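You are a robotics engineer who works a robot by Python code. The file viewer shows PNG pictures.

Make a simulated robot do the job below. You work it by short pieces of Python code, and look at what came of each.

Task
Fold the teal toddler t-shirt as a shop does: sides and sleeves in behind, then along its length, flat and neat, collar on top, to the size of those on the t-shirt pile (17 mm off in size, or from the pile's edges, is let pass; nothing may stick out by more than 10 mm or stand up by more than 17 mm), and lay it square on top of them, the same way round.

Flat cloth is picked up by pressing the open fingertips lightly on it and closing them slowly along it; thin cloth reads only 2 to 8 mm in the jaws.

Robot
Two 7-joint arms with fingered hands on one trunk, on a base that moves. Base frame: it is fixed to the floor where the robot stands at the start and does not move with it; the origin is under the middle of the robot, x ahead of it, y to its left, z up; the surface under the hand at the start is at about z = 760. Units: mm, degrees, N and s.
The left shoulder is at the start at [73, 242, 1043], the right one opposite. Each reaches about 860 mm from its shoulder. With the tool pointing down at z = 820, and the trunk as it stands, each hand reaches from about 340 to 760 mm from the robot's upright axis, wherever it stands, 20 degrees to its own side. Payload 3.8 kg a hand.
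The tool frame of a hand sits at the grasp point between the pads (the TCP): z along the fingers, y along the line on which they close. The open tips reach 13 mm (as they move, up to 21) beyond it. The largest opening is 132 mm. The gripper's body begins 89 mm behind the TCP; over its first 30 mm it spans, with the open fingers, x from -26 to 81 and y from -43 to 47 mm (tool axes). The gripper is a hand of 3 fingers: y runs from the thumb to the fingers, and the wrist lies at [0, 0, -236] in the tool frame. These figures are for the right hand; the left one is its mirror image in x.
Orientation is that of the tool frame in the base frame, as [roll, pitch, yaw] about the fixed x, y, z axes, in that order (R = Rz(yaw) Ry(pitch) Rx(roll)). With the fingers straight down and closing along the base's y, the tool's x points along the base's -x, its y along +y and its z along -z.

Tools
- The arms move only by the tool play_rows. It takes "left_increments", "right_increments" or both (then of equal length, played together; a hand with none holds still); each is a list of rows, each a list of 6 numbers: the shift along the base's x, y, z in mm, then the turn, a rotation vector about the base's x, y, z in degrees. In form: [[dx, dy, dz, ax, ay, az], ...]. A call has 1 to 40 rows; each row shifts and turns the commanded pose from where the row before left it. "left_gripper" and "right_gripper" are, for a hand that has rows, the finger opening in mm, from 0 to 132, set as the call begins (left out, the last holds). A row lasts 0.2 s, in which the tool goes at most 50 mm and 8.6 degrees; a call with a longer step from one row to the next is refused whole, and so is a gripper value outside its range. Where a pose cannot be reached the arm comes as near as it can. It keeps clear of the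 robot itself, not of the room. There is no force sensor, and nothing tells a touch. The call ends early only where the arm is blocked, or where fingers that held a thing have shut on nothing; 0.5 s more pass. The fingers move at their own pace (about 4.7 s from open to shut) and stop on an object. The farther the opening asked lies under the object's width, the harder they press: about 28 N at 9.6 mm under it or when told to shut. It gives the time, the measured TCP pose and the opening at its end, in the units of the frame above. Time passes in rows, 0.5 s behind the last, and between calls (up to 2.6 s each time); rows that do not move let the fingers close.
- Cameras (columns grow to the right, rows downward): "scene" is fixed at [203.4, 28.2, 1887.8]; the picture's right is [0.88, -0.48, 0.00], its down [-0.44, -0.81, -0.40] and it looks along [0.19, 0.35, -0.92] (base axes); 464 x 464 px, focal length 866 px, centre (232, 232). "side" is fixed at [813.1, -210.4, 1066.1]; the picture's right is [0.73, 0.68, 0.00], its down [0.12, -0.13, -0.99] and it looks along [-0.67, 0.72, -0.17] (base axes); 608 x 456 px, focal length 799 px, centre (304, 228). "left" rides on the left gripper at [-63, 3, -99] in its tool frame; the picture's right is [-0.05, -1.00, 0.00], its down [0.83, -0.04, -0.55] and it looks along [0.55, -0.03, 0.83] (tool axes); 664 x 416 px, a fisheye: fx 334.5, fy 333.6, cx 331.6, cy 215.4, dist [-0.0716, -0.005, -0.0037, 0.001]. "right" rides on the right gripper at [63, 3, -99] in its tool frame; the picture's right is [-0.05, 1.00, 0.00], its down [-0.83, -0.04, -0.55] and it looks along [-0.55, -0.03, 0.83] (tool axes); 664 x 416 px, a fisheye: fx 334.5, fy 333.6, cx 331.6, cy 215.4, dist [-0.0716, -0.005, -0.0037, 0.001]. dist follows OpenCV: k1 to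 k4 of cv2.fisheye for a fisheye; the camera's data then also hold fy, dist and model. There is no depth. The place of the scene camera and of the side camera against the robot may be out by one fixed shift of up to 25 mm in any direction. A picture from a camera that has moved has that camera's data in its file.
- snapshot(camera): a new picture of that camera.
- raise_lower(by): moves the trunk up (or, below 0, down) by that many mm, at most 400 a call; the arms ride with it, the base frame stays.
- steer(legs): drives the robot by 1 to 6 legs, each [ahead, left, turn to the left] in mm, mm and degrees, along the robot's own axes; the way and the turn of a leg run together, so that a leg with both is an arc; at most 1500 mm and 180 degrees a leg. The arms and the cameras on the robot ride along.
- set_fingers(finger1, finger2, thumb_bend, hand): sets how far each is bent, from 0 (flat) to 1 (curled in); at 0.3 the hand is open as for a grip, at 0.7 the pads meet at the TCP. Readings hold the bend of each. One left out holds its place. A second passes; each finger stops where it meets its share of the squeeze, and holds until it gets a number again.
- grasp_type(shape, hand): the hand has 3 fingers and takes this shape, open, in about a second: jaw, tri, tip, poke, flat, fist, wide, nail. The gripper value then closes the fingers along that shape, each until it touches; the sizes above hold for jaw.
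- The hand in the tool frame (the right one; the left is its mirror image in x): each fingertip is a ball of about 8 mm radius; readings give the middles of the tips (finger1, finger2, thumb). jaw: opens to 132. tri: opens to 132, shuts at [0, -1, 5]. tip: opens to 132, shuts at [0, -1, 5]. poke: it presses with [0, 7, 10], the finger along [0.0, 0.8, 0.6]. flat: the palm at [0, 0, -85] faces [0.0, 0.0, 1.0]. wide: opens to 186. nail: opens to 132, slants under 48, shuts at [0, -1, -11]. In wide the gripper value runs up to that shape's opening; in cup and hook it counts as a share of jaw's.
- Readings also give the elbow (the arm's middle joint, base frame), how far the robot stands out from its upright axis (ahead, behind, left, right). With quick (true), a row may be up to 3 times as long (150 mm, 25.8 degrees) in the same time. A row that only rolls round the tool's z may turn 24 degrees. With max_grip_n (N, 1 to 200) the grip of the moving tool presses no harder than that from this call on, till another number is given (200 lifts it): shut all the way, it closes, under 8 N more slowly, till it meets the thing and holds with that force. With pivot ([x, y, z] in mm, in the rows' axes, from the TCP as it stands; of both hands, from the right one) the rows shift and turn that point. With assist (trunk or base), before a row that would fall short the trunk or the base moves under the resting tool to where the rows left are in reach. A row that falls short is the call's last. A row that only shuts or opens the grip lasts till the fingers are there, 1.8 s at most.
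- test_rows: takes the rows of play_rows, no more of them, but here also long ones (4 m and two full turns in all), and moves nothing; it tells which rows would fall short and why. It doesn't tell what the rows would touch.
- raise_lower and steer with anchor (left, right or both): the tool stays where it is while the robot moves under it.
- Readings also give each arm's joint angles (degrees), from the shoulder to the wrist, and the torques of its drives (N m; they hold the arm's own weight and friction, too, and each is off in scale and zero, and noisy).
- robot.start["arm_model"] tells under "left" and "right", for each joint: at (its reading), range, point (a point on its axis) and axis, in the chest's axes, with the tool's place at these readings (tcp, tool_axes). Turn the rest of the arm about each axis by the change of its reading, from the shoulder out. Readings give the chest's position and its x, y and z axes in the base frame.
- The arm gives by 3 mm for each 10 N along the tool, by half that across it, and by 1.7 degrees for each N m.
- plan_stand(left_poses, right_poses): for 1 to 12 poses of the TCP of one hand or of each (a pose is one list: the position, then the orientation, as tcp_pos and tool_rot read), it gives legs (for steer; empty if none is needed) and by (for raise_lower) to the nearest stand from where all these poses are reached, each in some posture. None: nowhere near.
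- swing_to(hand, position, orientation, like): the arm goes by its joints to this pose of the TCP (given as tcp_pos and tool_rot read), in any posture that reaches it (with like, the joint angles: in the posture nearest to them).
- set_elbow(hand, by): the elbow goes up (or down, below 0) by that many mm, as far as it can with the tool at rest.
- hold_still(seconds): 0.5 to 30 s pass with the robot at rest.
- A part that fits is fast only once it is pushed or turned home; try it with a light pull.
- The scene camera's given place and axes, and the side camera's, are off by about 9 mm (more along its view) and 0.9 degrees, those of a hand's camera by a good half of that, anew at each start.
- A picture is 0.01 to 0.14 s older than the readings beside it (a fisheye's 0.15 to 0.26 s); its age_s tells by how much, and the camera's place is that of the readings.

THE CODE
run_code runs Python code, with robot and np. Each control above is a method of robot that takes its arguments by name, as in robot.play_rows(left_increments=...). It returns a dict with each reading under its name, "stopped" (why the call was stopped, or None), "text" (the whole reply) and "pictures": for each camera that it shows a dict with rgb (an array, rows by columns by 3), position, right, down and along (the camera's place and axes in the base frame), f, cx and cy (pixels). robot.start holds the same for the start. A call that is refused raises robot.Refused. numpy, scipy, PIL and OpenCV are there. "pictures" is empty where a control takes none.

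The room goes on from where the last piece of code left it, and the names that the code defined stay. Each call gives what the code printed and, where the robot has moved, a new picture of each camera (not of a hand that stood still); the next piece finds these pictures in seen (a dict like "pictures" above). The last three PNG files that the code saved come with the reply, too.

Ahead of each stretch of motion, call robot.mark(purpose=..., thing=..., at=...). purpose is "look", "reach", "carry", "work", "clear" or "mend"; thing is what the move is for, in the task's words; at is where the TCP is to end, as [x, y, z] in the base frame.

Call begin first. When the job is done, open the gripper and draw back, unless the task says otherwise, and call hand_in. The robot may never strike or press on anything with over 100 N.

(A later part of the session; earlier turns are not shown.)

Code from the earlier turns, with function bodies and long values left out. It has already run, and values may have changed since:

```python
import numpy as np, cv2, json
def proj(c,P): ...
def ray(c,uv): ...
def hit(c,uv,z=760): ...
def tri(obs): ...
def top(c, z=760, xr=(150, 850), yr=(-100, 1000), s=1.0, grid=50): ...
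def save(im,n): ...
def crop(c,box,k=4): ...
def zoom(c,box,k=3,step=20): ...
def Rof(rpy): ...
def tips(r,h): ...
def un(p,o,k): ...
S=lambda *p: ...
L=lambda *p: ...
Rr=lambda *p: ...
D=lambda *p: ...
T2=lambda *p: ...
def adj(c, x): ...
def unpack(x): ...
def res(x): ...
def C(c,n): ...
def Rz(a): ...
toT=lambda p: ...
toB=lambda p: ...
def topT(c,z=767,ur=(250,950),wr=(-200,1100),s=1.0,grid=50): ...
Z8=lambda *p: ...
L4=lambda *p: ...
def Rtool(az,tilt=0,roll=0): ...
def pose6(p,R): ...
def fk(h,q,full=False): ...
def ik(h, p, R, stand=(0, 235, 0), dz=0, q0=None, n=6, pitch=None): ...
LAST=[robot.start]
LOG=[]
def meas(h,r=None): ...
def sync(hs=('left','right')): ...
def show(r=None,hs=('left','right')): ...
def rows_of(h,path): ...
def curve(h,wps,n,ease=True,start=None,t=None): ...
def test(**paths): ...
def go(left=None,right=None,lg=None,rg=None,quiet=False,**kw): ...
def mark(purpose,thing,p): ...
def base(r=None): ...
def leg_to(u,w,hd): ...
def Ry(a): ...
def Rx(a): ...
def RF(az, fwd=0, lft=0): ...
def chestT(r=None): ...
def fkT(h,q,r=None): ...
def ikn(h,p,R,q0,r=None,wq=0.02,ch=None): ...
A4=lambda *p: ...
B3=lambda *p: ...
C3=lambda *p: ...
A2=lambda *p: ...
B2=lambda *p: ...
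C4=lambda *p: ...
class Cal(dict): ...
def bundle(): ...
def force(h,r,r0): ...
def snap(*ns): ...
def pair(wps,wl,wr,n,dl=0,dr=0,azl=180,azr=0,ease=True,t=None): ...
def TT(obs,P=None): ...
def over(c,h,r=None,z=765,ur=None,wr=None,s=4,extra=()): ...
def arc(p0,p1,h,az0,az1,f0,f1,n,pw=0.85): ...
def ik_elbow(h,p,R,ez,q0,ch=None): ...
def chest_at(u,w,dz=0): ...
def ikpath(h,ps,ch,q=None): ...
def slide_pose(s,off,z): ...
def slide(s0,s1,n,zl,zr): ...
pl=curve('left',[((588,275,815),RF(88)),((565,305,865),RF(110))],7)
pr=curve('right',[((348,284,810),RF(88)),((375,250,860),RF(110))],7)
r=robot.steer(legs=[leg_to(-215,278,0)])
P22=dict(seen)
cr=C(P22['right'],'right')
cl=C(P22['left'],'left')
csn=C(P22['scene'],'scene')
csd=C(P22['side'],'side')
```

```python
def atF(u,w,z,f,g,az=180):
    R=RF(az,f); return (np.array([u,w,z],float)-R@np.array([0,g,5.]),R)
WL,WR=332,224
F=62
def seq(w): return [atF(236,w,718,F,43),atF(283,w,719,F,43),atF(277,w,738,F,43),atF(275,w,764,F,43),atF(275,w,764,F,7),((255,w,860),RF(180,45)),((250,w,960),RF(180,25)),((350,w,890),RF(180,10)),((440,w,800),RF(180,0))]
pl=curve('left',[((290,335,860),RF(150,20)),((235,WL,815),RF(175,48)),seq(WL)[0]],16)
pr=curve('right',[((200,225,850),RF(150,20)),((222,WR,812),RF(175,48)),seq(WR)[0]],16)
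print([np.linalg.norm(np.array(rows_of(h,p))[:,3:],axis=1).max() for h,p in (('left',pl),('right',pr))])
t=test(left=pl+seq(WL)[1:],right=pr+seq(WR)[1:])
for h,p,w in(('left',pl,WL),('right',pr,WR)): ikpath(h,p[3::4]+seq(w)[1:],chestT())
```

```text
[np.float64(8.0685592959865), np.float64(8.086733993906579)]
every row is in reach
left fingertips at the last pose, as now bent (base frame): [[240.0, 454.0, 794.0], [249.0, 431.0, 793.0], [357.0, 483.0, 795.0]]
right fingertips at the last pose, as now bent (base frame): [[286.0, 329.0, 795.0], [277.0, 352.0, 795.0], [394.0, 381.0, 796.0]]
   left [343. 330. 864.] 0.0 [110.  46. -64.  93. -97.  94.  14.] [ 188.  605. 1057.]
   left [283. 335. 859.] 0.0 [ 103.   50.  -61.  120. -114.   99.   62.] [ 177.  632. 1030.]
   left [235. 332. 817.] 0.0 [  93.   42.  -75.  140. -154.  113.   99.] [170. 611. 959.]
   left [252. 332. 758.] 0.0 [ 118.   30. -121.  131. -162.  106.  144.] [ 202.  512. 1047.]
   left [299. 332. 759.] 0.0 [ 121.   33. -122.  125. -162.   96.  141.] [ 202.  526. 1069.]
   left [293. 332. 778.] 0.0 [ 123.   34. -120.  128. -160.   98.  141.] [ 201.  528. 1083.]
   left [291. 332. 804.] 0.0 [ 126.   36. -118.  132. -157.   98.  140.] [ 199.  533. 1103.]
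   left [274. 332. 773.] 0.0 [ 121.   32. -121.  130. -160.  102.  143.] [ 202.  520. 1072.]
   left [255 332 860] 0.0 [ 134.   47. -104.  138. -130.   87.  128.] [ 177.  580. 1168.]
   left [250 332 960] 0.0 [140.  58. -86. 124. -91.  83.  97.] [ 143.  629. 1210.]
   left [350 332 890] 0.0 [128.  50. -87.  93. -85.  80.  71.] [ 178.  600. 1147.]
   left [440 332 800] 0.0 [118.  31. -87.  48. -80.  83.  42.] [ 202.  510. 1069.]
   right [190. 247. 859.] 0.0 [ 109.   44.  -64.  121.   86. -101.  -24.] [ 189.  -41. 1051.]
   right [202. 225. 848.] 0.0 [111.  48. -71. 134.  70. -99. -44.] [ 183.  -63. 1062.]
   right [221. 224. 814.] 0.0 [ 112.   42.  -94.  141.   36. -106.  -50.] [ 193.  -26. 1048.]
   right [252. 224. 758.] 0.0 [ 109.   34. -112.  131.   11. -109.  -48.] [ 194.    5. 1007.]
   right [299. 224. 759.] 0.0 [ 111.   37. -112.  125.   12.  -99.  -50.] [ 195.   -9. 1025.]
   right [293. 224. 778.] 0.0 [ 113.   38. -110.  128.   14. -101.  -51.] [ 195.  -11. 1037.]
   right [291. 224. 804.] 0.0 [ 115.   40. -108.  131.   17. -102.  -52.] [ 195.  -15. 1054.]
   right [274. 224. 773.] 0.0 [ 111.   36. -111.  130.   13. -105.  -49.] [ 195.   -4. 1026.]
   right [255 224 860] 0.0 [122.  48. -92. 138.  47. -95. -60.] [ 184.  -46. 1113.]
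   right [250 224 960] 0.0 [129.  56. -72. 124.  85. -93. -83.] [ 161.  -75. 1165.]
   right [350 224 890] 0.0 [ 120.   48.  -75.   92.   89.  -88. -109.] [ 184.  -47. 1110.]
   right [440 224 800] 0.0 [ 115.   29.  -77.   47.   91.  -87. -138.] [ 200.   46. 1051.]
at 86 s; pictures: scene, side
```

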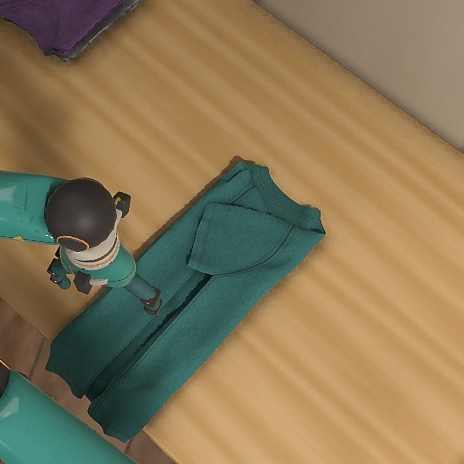

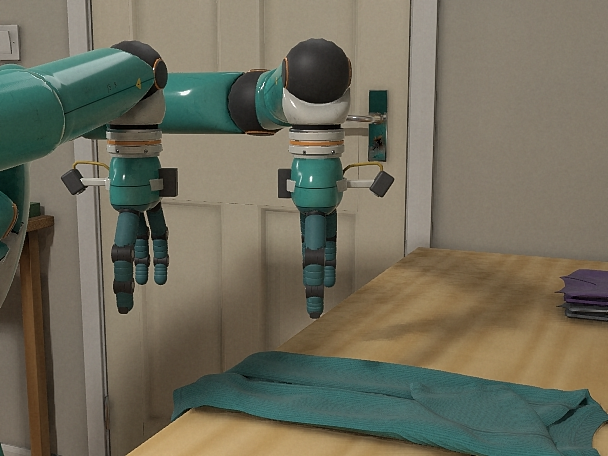

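```python
mark('reach','teal toddler t-shirt',(274,332,773))
r=go(pl,pr,70,70); print(toT(r['left_elbow']),toT(r['right_elbow'])); print(toT(tips(r,'left')).round(0),toT(tips(r,'right')).round(0))
```

```text
t 89.3 stopped None
  left [252.1 332.  758.4] err [0.3 0.  0.1] [-0.2  0.  -0.2] w 69.6 q [116.0, 31.0, -119.0, 132.0, -164.0, 107.0, 141.0] tips [[-12.4, 42.6, 5.0], [12.1, 42.6, 4.4], [0.3, -42.9, 3.6]]
  right [251.6 224.  758.4] err [-0.2 -0.   0.1] [-0.  -0.1 -0.1] w 69.8 q [111.0, 32.0, -115.0, 131.0, 13.0, -108.0, -44.0] tips [[12.7, 43.1, 4.9], [-11.8, 42.4, 5.2], [-0.2, -44.5, 4.1]]
[ 200.83423721  522.84186822 1037.8       ] [ 196.09689436   15.99556254 1018.9       ]
[[237. 344. 718.]
 [236. 320. 719.]
 [275. 332. 795.]] [[236. 211. 718.]
 [236. 236. 718.]
 [276. 224. 796.]]
at 89 s; pictures: scene, right, left, side
```

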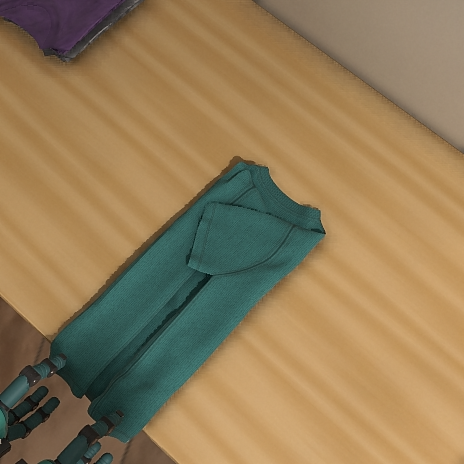

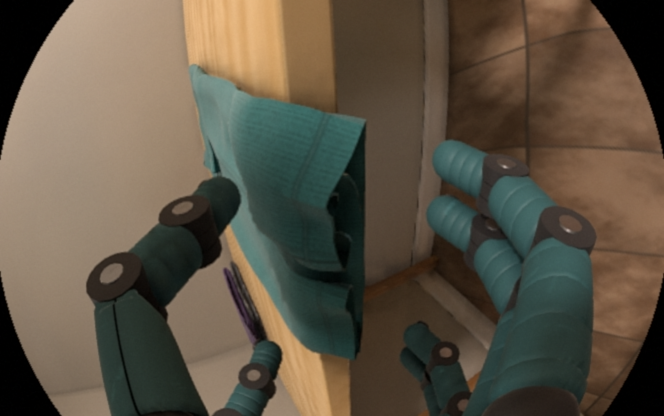

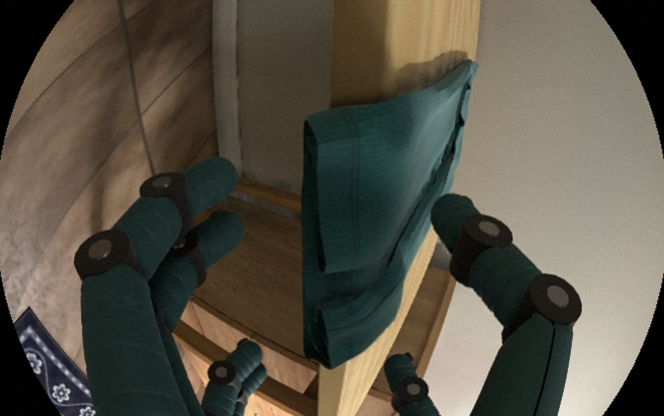

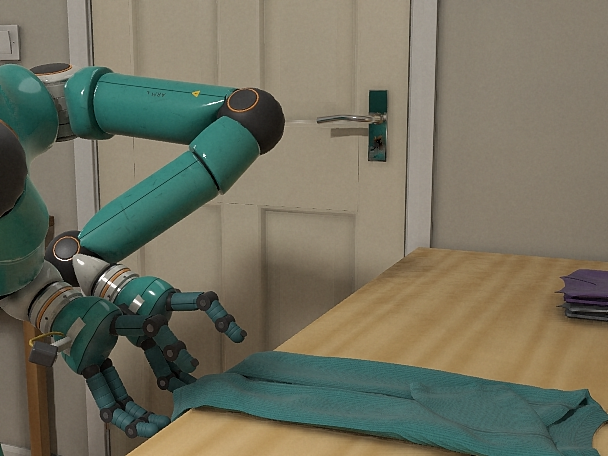

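```python
P23=dict(seen); cr=C(P23['right'],'right'); cl=C(P23['left'],'left')
print(TT({'right':(366,120),'left':(326,365)},P23),TT({'left':(304,122),'right':(354,358)},P23))
def atw(c,uv,w):
    d=toT(ray(c,uv)); p=toT(c['position']); return (p+d*(w-p[1])/d[1]).round(1)
def atu(c,uv,u):
    d=toT(ray(c,uv)); p=toT(c['position']); return (p+d*(u-p[0])/d[0]).round(1)
for c,uvs in((cr,[(366,120),(365,200),(362,300)]),(cl,[(304,122),(303,200),(303,330)])):
    for uv in uvs: print(uv,atu(c,uv,265),atu(c,uv,277))
print('table top/bottom edge r',atu(cr,(286,50),292),atu(cr,(333,50),292),'l',atu(cl,(331,60),292),atu(cl,(378,20),292))
ims=[]
for c,w in((cl,WL),(cr,WR)):
    im=cv2.resize(c['rgb'],None,fx=2,fy=2,interpolation=cv2.INTER_CUBIC)
    for u,z,col in [(283,719,(255,0,0)),(277,738,(255,255,0)),(275,764,(0,255,255))]:
        for dw in(-12,12):
            p=toB([u,w+dw,z]); uv=proj(c,p); cv2.circle(im,(int(uv[0]*2),int(uv[1]*2)),int(2*8*c['f']/np.linalg.norm(p-c['position'])),col,1)
    ims.append(im[:,350:1000])
save(np.hstack(ims),'a.png')
```

```text
(array([264.7, 200. , 745.6]), array([15.2,  8.4])) (array([264.4, 359.2, 741.2]), array([9. , 4.8]))
(366, 120) [265.  200.9 738.9] [277.  205.4 731.2]
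(365, 200) [265.  236.2 739.4] [277.  244.8 731.8]
(362, 300) [265.  298.9 740. ] [277.  314.8 732.5]
(304, 122) [265.  358.4 737. ] [277.  353.9 729.3]
(303, 200) [265.  324.4 736.7] [277.  315.8 729. ]
(303, 330) [265.  234.  735.1] [277.  214.6 727.2]
table top/bottom edge r [292.  173.  758.7] [292.  175.2 737.6] l [292.  379.6 732.7] [292.  399.5 752.7]
at 89 s; pictures: a.png
```

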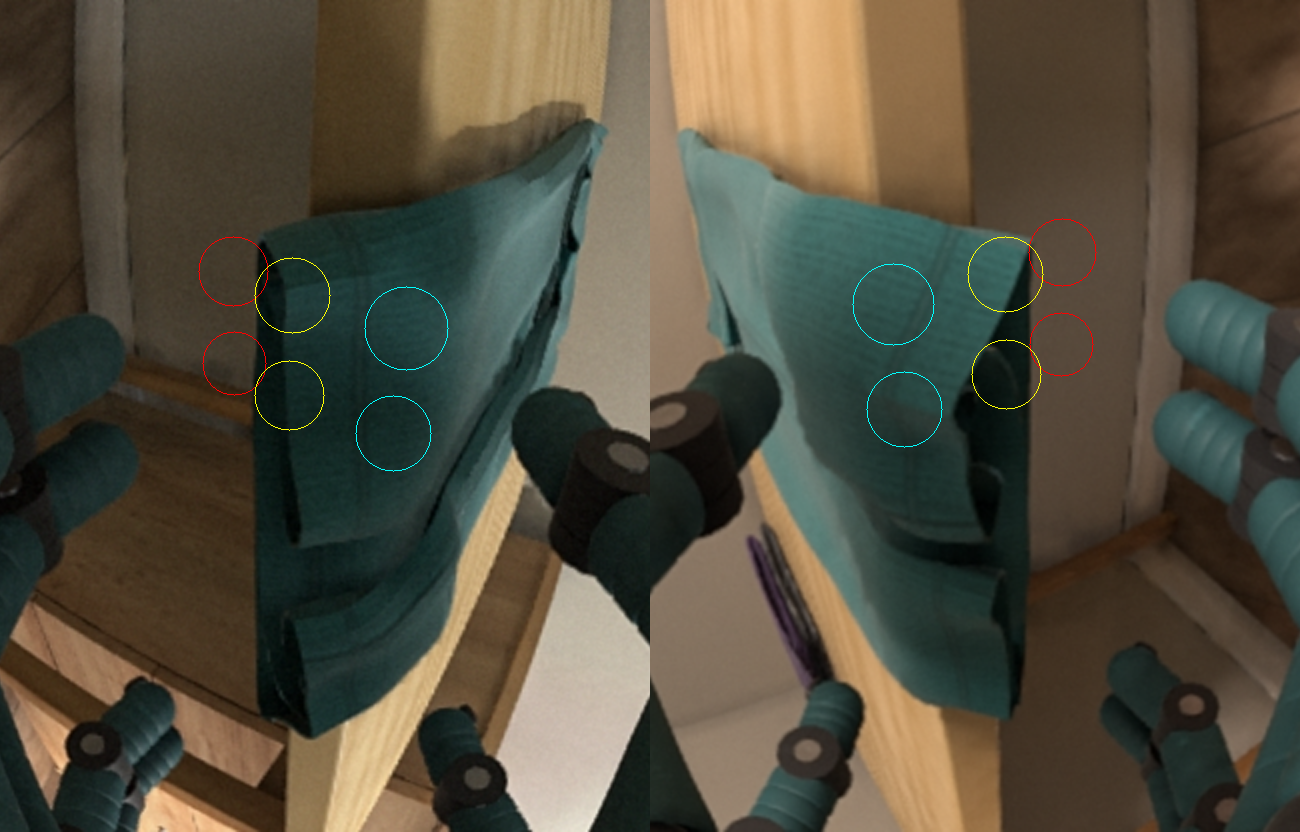

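```python
cl22=C(P22['left'],'left')
print([atu(cl,(385,40),u) for u in (284,288,292)],[toT(hit(cl22,(236,212),z)).round(1) for z in (756,760)])
pl=curve('left',[atF(277,WL+2,716,F,43),atF(273,WL+2,734,F,43),atF(270,WL+2,761,F,43)],10)
pr=curve('right',[atF(282,WR,719,F,43),atF(278,WR,737,F,43),atF(275,WR,763,F,43)],10)
t=test(left=pl,right=pr)
if 'fall short' not in t['text']: r=go(pl,pr)
```

```text
[array([284. , 391.4, 759. ]), array([288. , 391.2, 757.6]), array([292. , 391.1, 756.2])] [array([284.6, 367.2, 756. ]), array([287.5, 366.9, 760. ])]
every row is in reach
left fingertips at the last pose, as now bent (base frame): [[136.0, 418.0, 760.0], [144.0, 395.0, 760.0], [177.0, 420.0, 838.0]]
right fingertips at the last pose, as now bent (base frame): [[187.0, 293.0, 763.0], [179.0, 316.0, 764.0], [220.0, 318.0, 840.0]]
t 91.8 stopped None
  left [285.6 334.1 800.8] err [-0.2  0.1 -0.5] [-0.2  0.2 -0.1] w 69.6 q [125.0, 36.0, -118.0, 132.0, -158.0, 99.0, 140.0] tips [[-12.4, 42.6, 5.0], [12.1, 42.6, 4.4], [0.3, -42.9, 3.6]]
  right [291.3 223.8 803.5] err [ 0.5 -0.2  0.2] [-0.  -0.  -0.1] w 69.8 q [118.0, 39.0, -110.0, 131.0, 19.0, -101.0, -49.0] tips [[12.7, 43.1, 4.9], [-11.8, 42.4, 5.2], [-0.2, -44.5, 4.1]]
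at 92 s; pictures: scene, right, left, side
```

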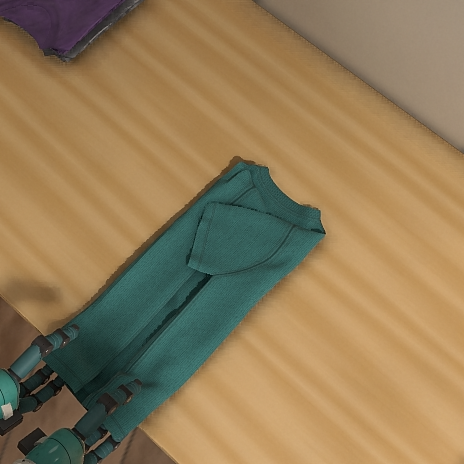

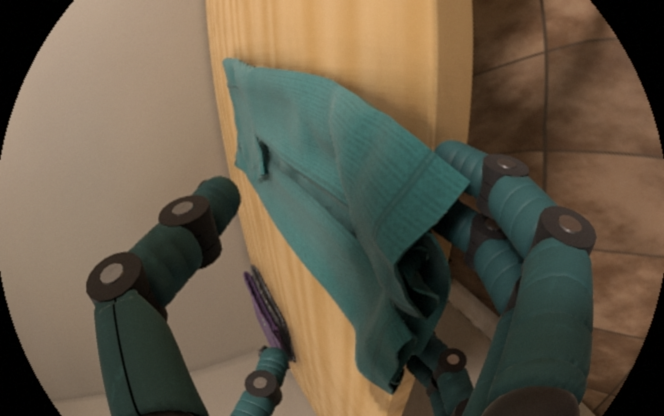

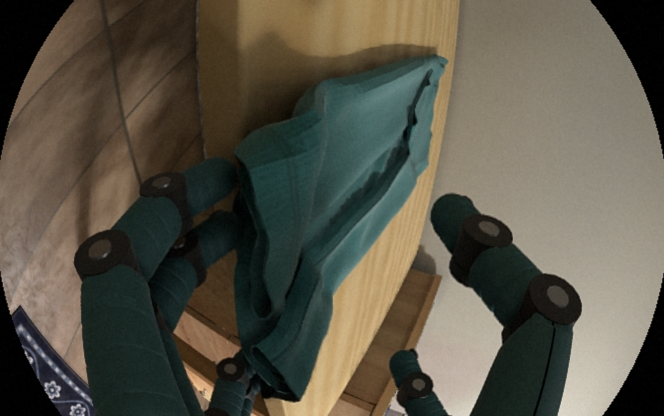

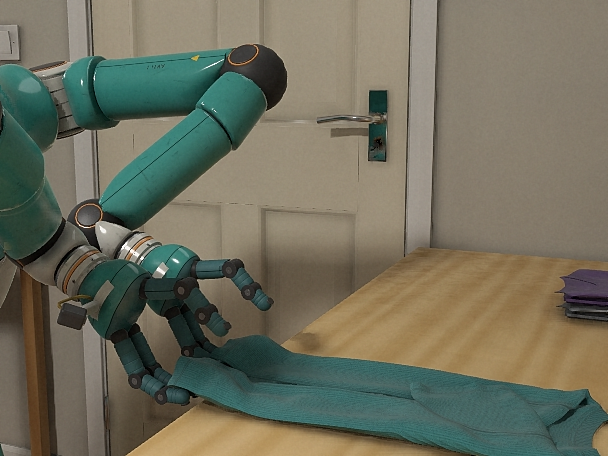

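```python
P24=dict(seen)
save(np.hstack([zoom(P24['left'],(140,90,360,410),3),zoom(P24['right'],(310,90,530,410),3)]),'a.png')
save(zoom(P24['side'],(110,290,310,430),6),'b.png')
save(zoom(P24['scene'],(0,310,170,464),6),'c.png')
```

```text
at 92 s; pictures: a.png, b.png, c.png
```

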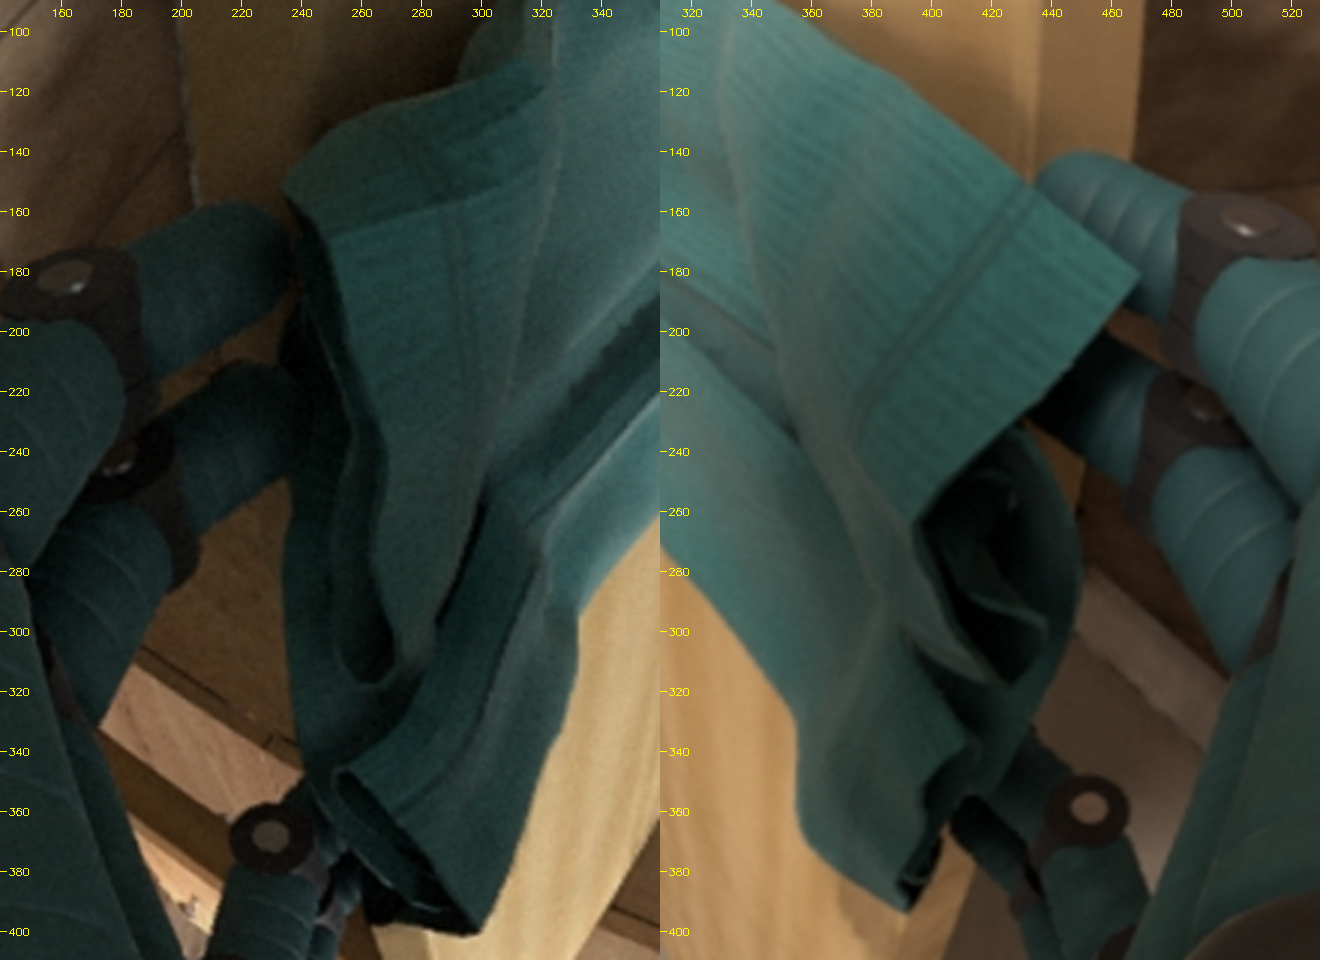

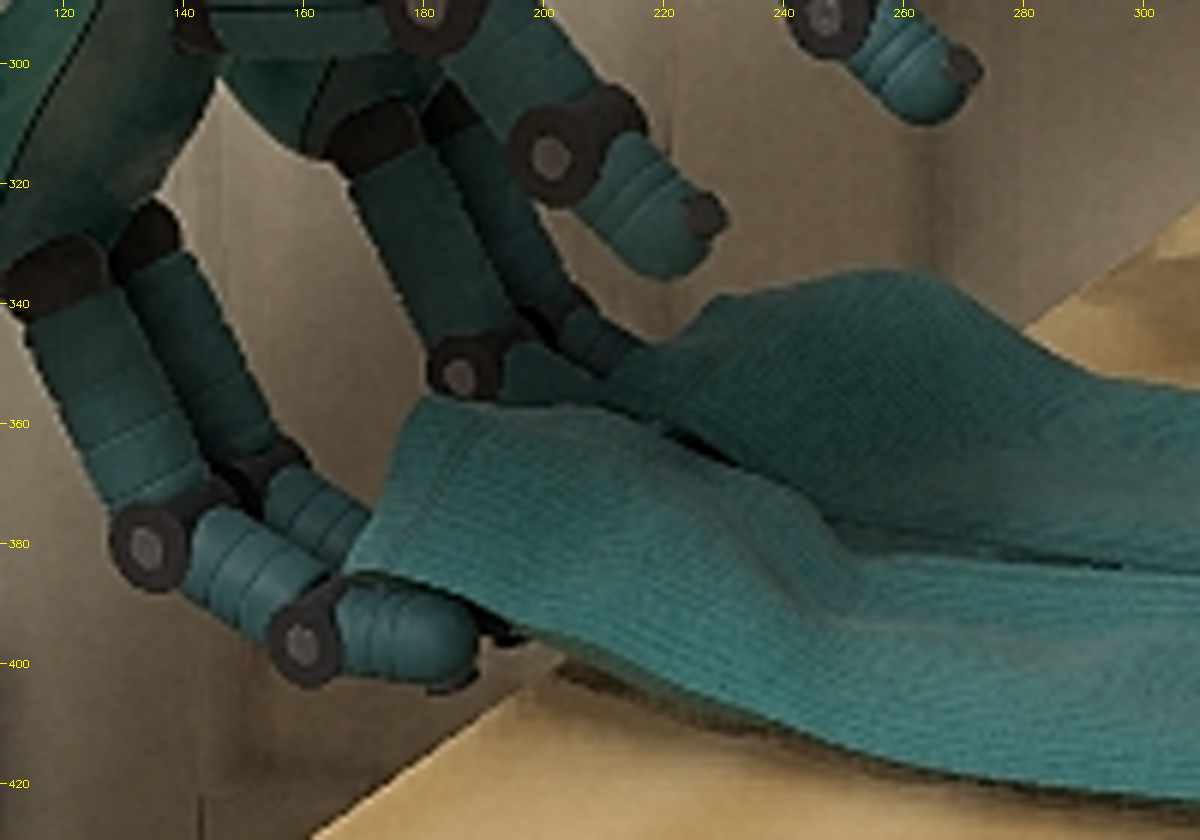

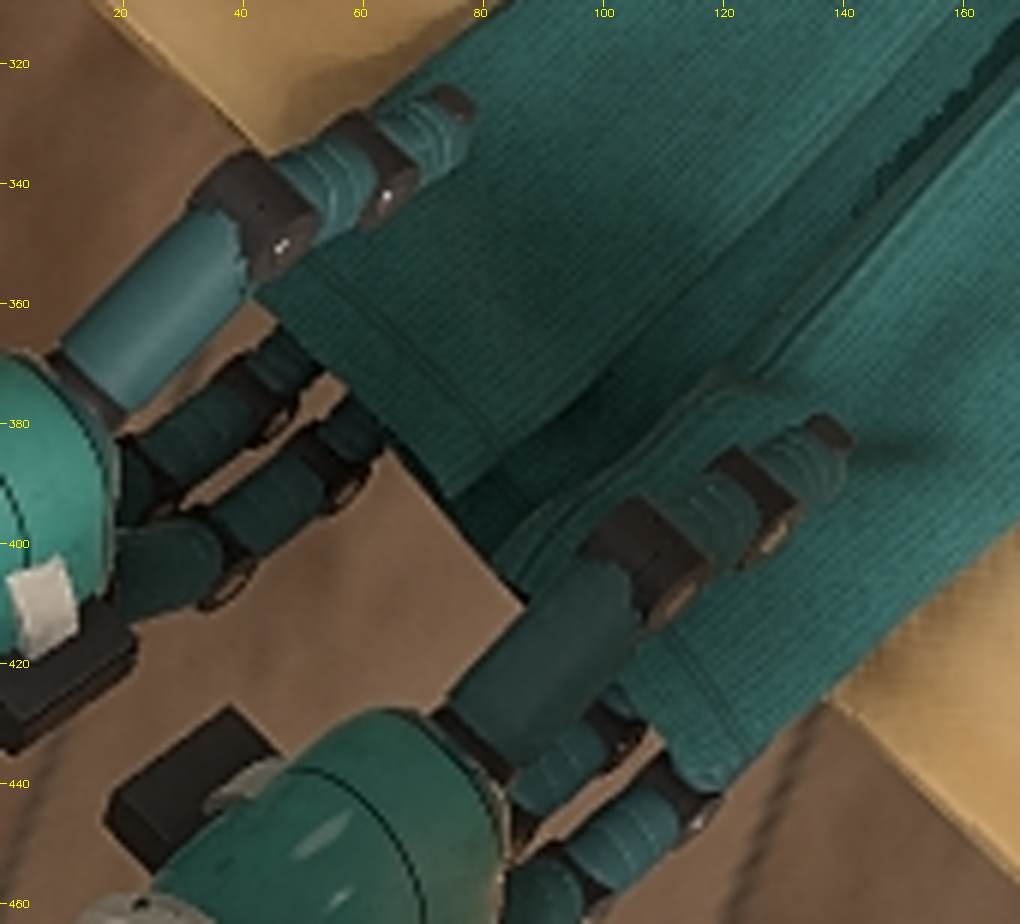

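```python
mark('mend','teal toddler t-shirt',(291,334,801))
pl=curve('left',[atF(266,WL+2,745,F,43),atF(270,WL+2,724,F,43),atF(277,WL+2,724,F,43)],7)
r=go(pl,None)
```

```text
t 93.7 stopped None
  left [293.1 334.  763.9] err [ 0.3 -0.  -0.4] [-0.2  0.2 -0.1] w 69.6 q [120.0, 34.0, -121.0, 127.0, -162.0, 97.0, 141.0] tips [[-12.4, 42.6, 5.0], [12.1, 42.6, 4.4], [0.3, -42.9, 3.6]]
  right [291.2 223.9 803.2] err [ 0.5 -0.1 -0.1] [-0.  -0.  -0.1] w 69.8 q [118.0, 39.0, -110.0, 131.0, 18.0, -101.0, -49.0] tips [[12.7, 43.1, 4.9], [-11.8, 42.4, 5.2], [-0.2, -44.5, 4.1]]
at 94 s; pictures: scene, left, side
```

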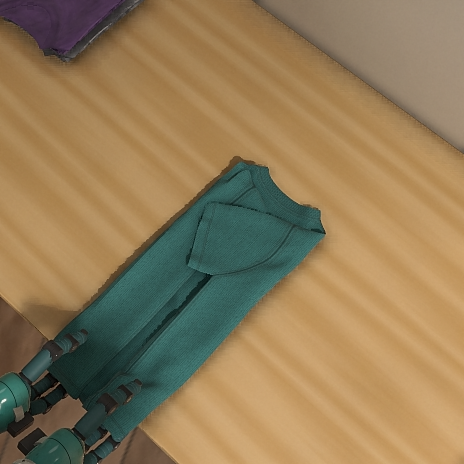

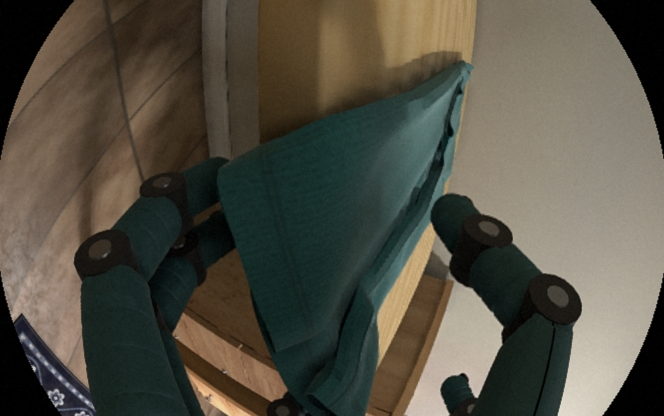

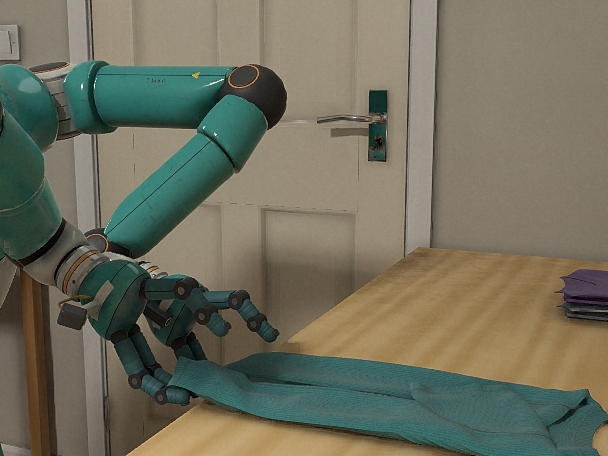

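```python
cl=C(seen['left'],'left'); print(atw(cl,(219,170),354),atw(cl,(219,170),358))
pl=curve('left',[atF(276,WL+2,745,F,43),atF(275,WL+2,763,F,43)],5)
r=go(pl,None)
```

```text
[268.5 354.  735.1] [262.8 358.  741.6]
t 95.1 stopped None
  left [290.8 334.7 802.8] err [ 0.   0.7 -0.5] [-0.2  0.2 -0.1] w 69.6 q [125.0, 37.0, -118.0, 132.0, -158.0, 98.0, 140.0] tips [[-12.4, 42.6, 5.0], [12.1, 42.6, 4.4], [0.3, -42.9, 3.6]]
  right [291.2 223.9 803.3] err [ 0.5 -0.1 -0. ] [-0.  -0.  -0.1] w 69.8 q [118.0, 39.0, -110.0, 131.0, 19.0, -101.0, -49.0] tips [[12.7, 43.1, 4.9], [-11.8, 42.4, 5.2], [-0.2, -44.5, 4.1]]
at 95 s; pictures: scene, left, side
```

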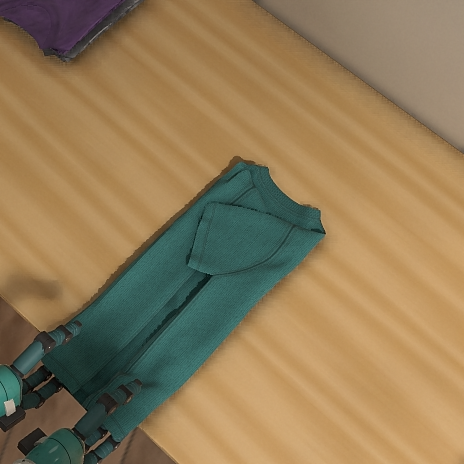

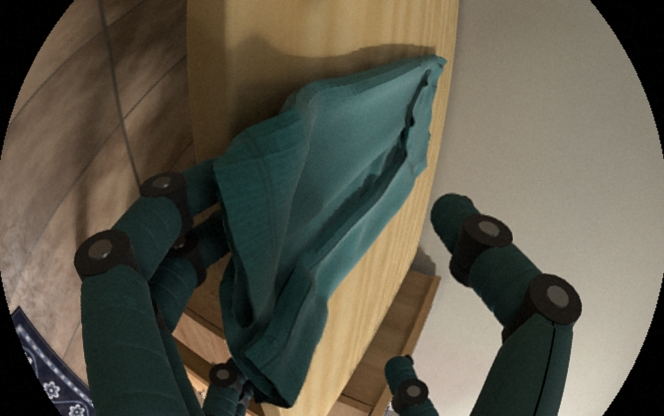

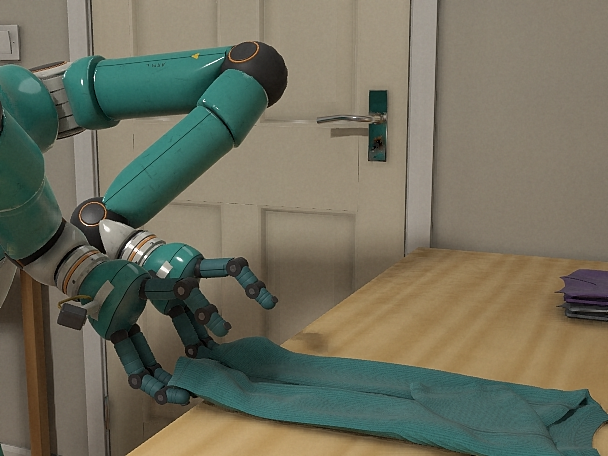

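```python
P25=dict(seen); P25.update(snap('right'))
save(np.hstack([zoom(P25['left'],(140,90,360,410),3),zoom(P25['right'],(310,90,530,410),3)]),'a.png')
save(zoom(P25['side'],(110,290,310,430),6),'b.png')
save(zoom(P25['scene'],(0,310,170,464),6),'c.png')
```

```text
at 95 s; pictures: a.png, b.png, c.png
```

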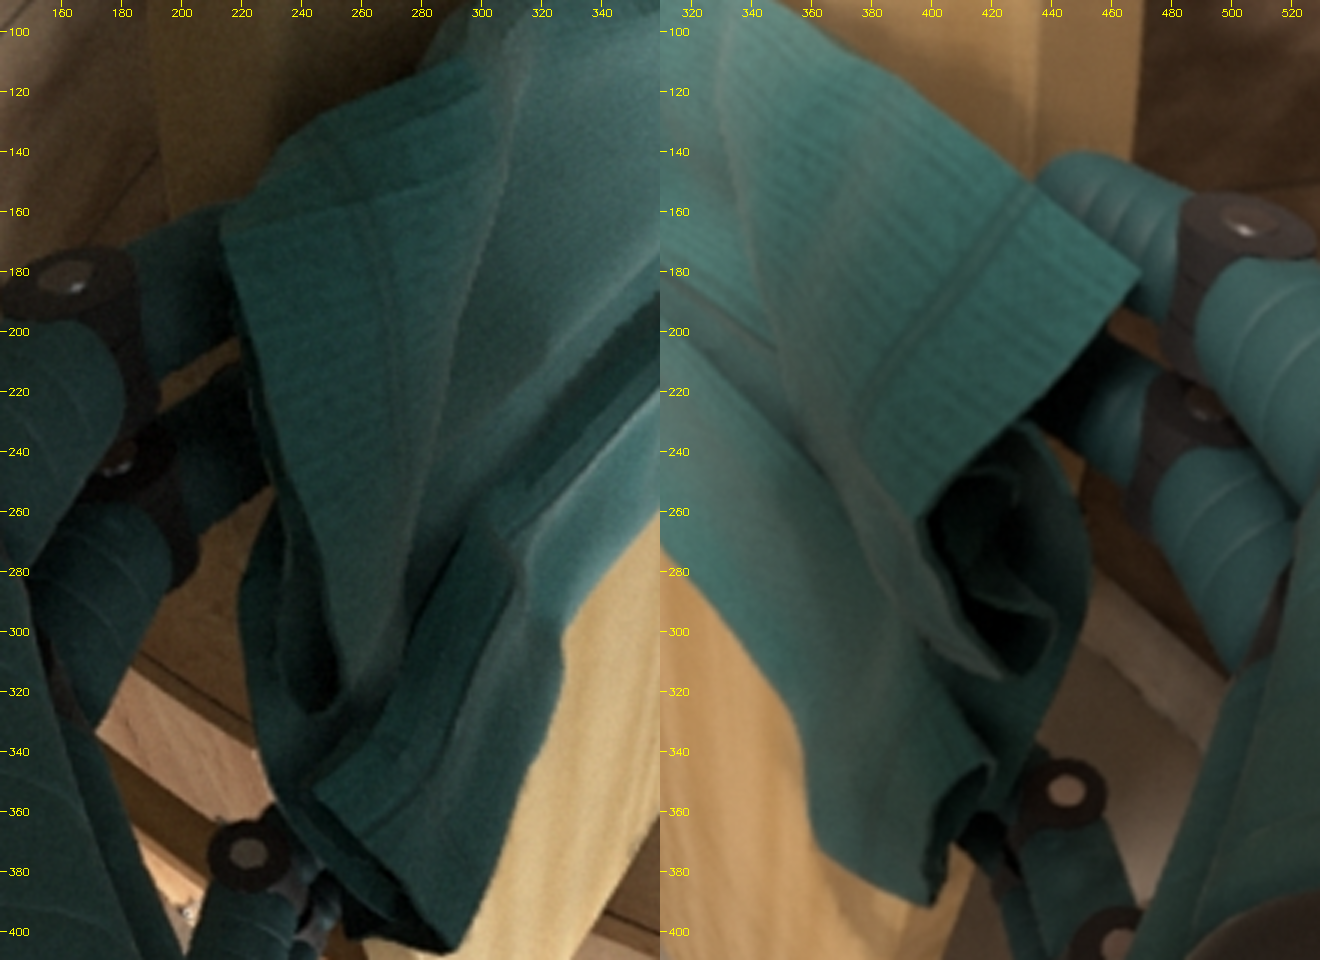

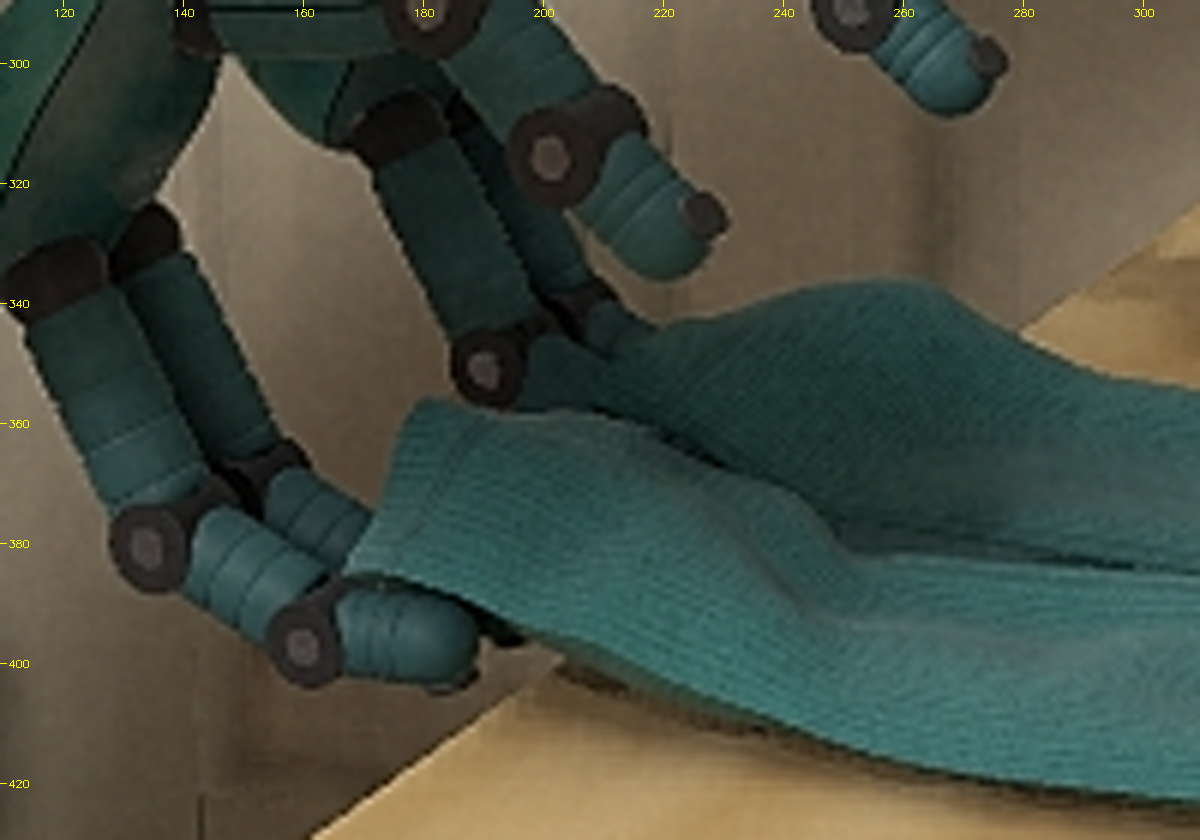

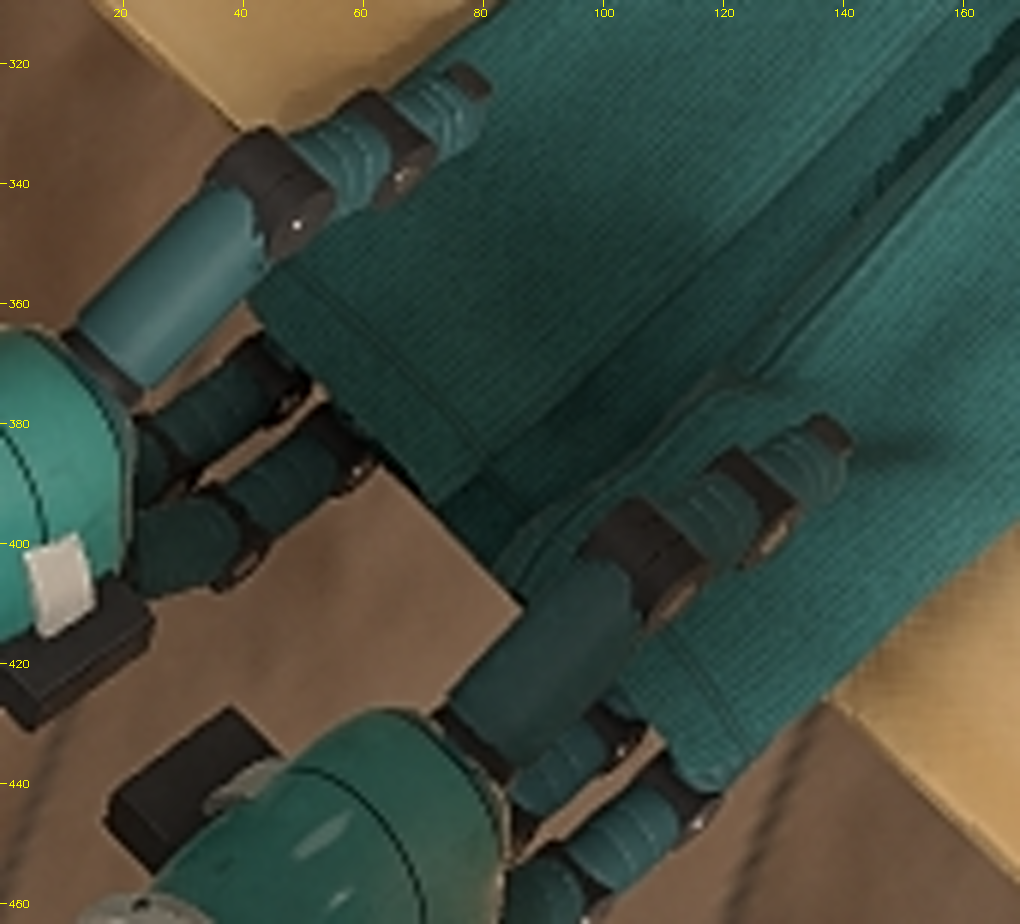

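```python
mark('work','teal toddler t-shirt',(277,334,779))
pl=[];pr=[]
for i in range(1,16):
    s=min(i/13,1); g=43-36*s
    pl.append(atF(275+3*s,WL+2,763+7*s,F,g)); pr.append(atF(275+3*s,WR,763+7*s,F,g))
r=go(pl,pr,0,0,max_grip_n=12)
```

```text
t 98.5 stopped None
  left [276.6 333.2 778.1] err [-0.2 -0.8 -0.4] [-0.2  0.2 -0.2] w 0.0 q [121.0, 33.0, -120.0, 131.0, -161.0, 101.0, 142.0] tips [[-11.8, 6.5, 6.1], [12.5, 6.2, 7.0], [-0.3, -8.9, 5.6]]
  right [277.1 223.6 778.3] err [ 0.2 -0.4 -0.2] [-0.  -0.  -0.1] w 0.0 q [115.0, 36.0, -113.0, 130.0, 16.0, -103.0, -47.0] tips [[12.2, 4.7, 6.5], [-12.0, 7.9, 7.3], [0.1, -7.1, 6.2]]
at 98 s; pictures: scene, right, left, side
```

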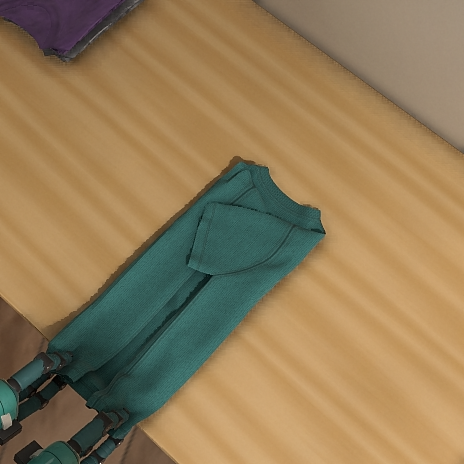

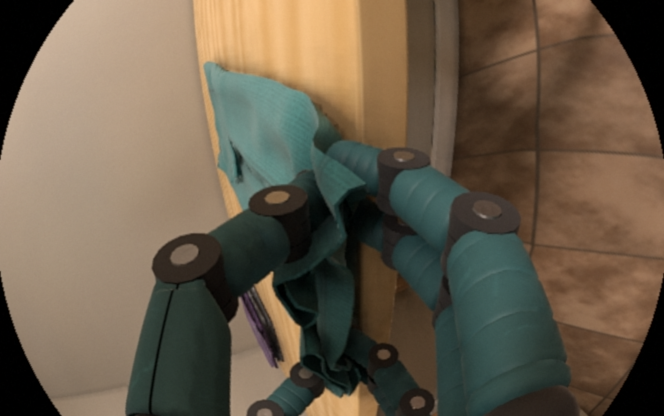

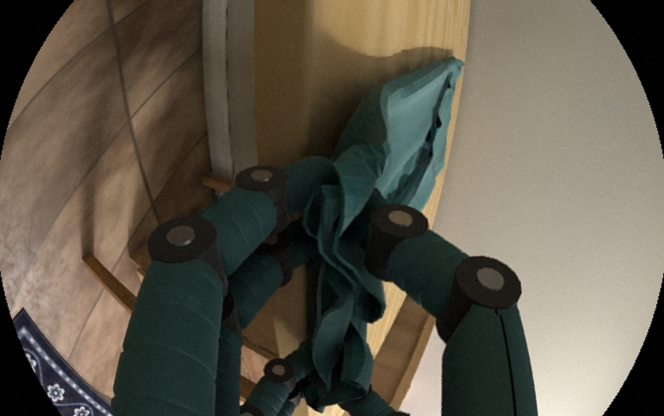

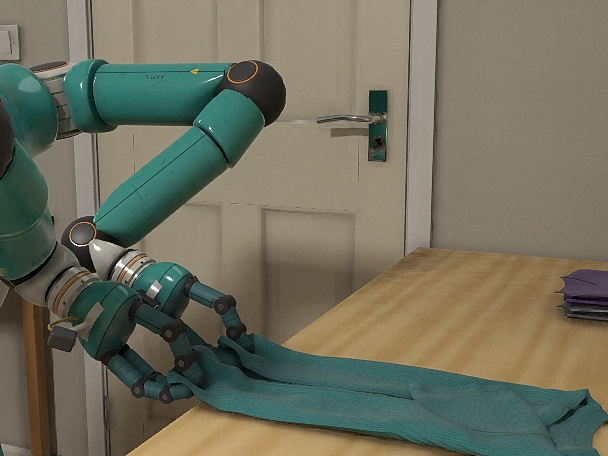

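```python
mark('work','teal toddler t-shirt',(440,334,800))
WL=334
pl,pr=pair([(262,860,46),(245,972,26)],WL,WR,14,0,0,180,180)
t=test(left=pl,right=pr)
if 'fall short' not in t['text']: r=go(pl,pr); print(toT(r['left_elbow']),toT(r['right_elbow']))
```

```text
every row is in reach
left fingertips at the last pose, as now bent (base frame): [[109.0, 408.0, 963.0], [118.0, 385.0, 962.0], [126.0, 401.0, 969.0]]
right fingertips at the last pose, as now bent (base frame): [[157.0, 282.0, 964.0], [147.0, 304.0, 962.0], [163.0, 297.0, 969.0]]
t 102.2 stopped None
  left [245.1 333.4 971.7] err [ 0.1 -0.6 -0.3] [-0.1 -0.2 -0.1] w 0.0 q [147.0, 59.0, -92.0, 126.0, -88.0, 79.0, 98.0] tips [[-11.8, 6.5, 6.1], [11.9, 7.1, 6.9], [0.3, -6.9, 5.3]]
  right [245.3 223.6 972. ] err [ 0.3 -0.4 -0. ] [ 0.1 -0.1 -0. ] w 0.0 q [138.0, 58.0, -80.0, 125.0, 89.0, -88.0, -82.0] tips [[12.2, 4.7, 6.5], [-12.0, 7.9, 7.3], [0.2, -6.2, 4.1]]
[ 126.41643041  627.71912996 1238.9       ] [ 144.9538123   -75.10660624 1200.8       ]
at 102 s; pictures: scene, right, left, side
```

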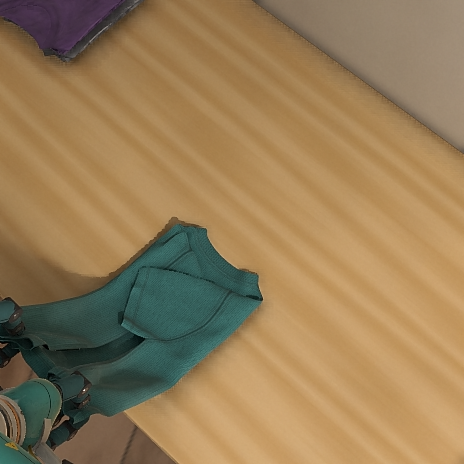

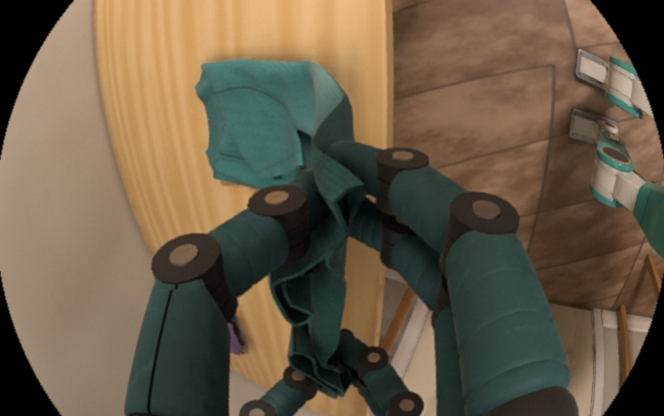

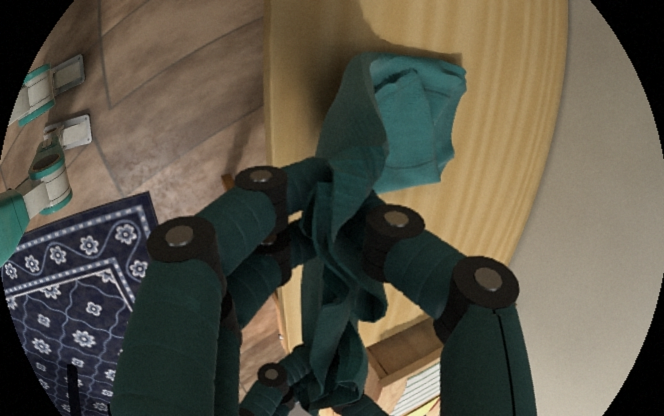

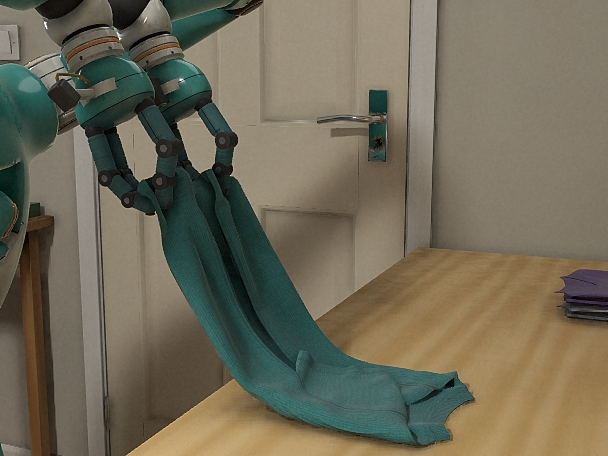

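```python
P26=dict(seen)
save(topT(C(P26['scene'],'scene'),768,(220,600),(130,430),2.5,25),'b.png')
save(zoom(P26['side'],(120,160,500,456),3),'a.png')
```

```text
at 102 s; pictures: b.png, a.png
```

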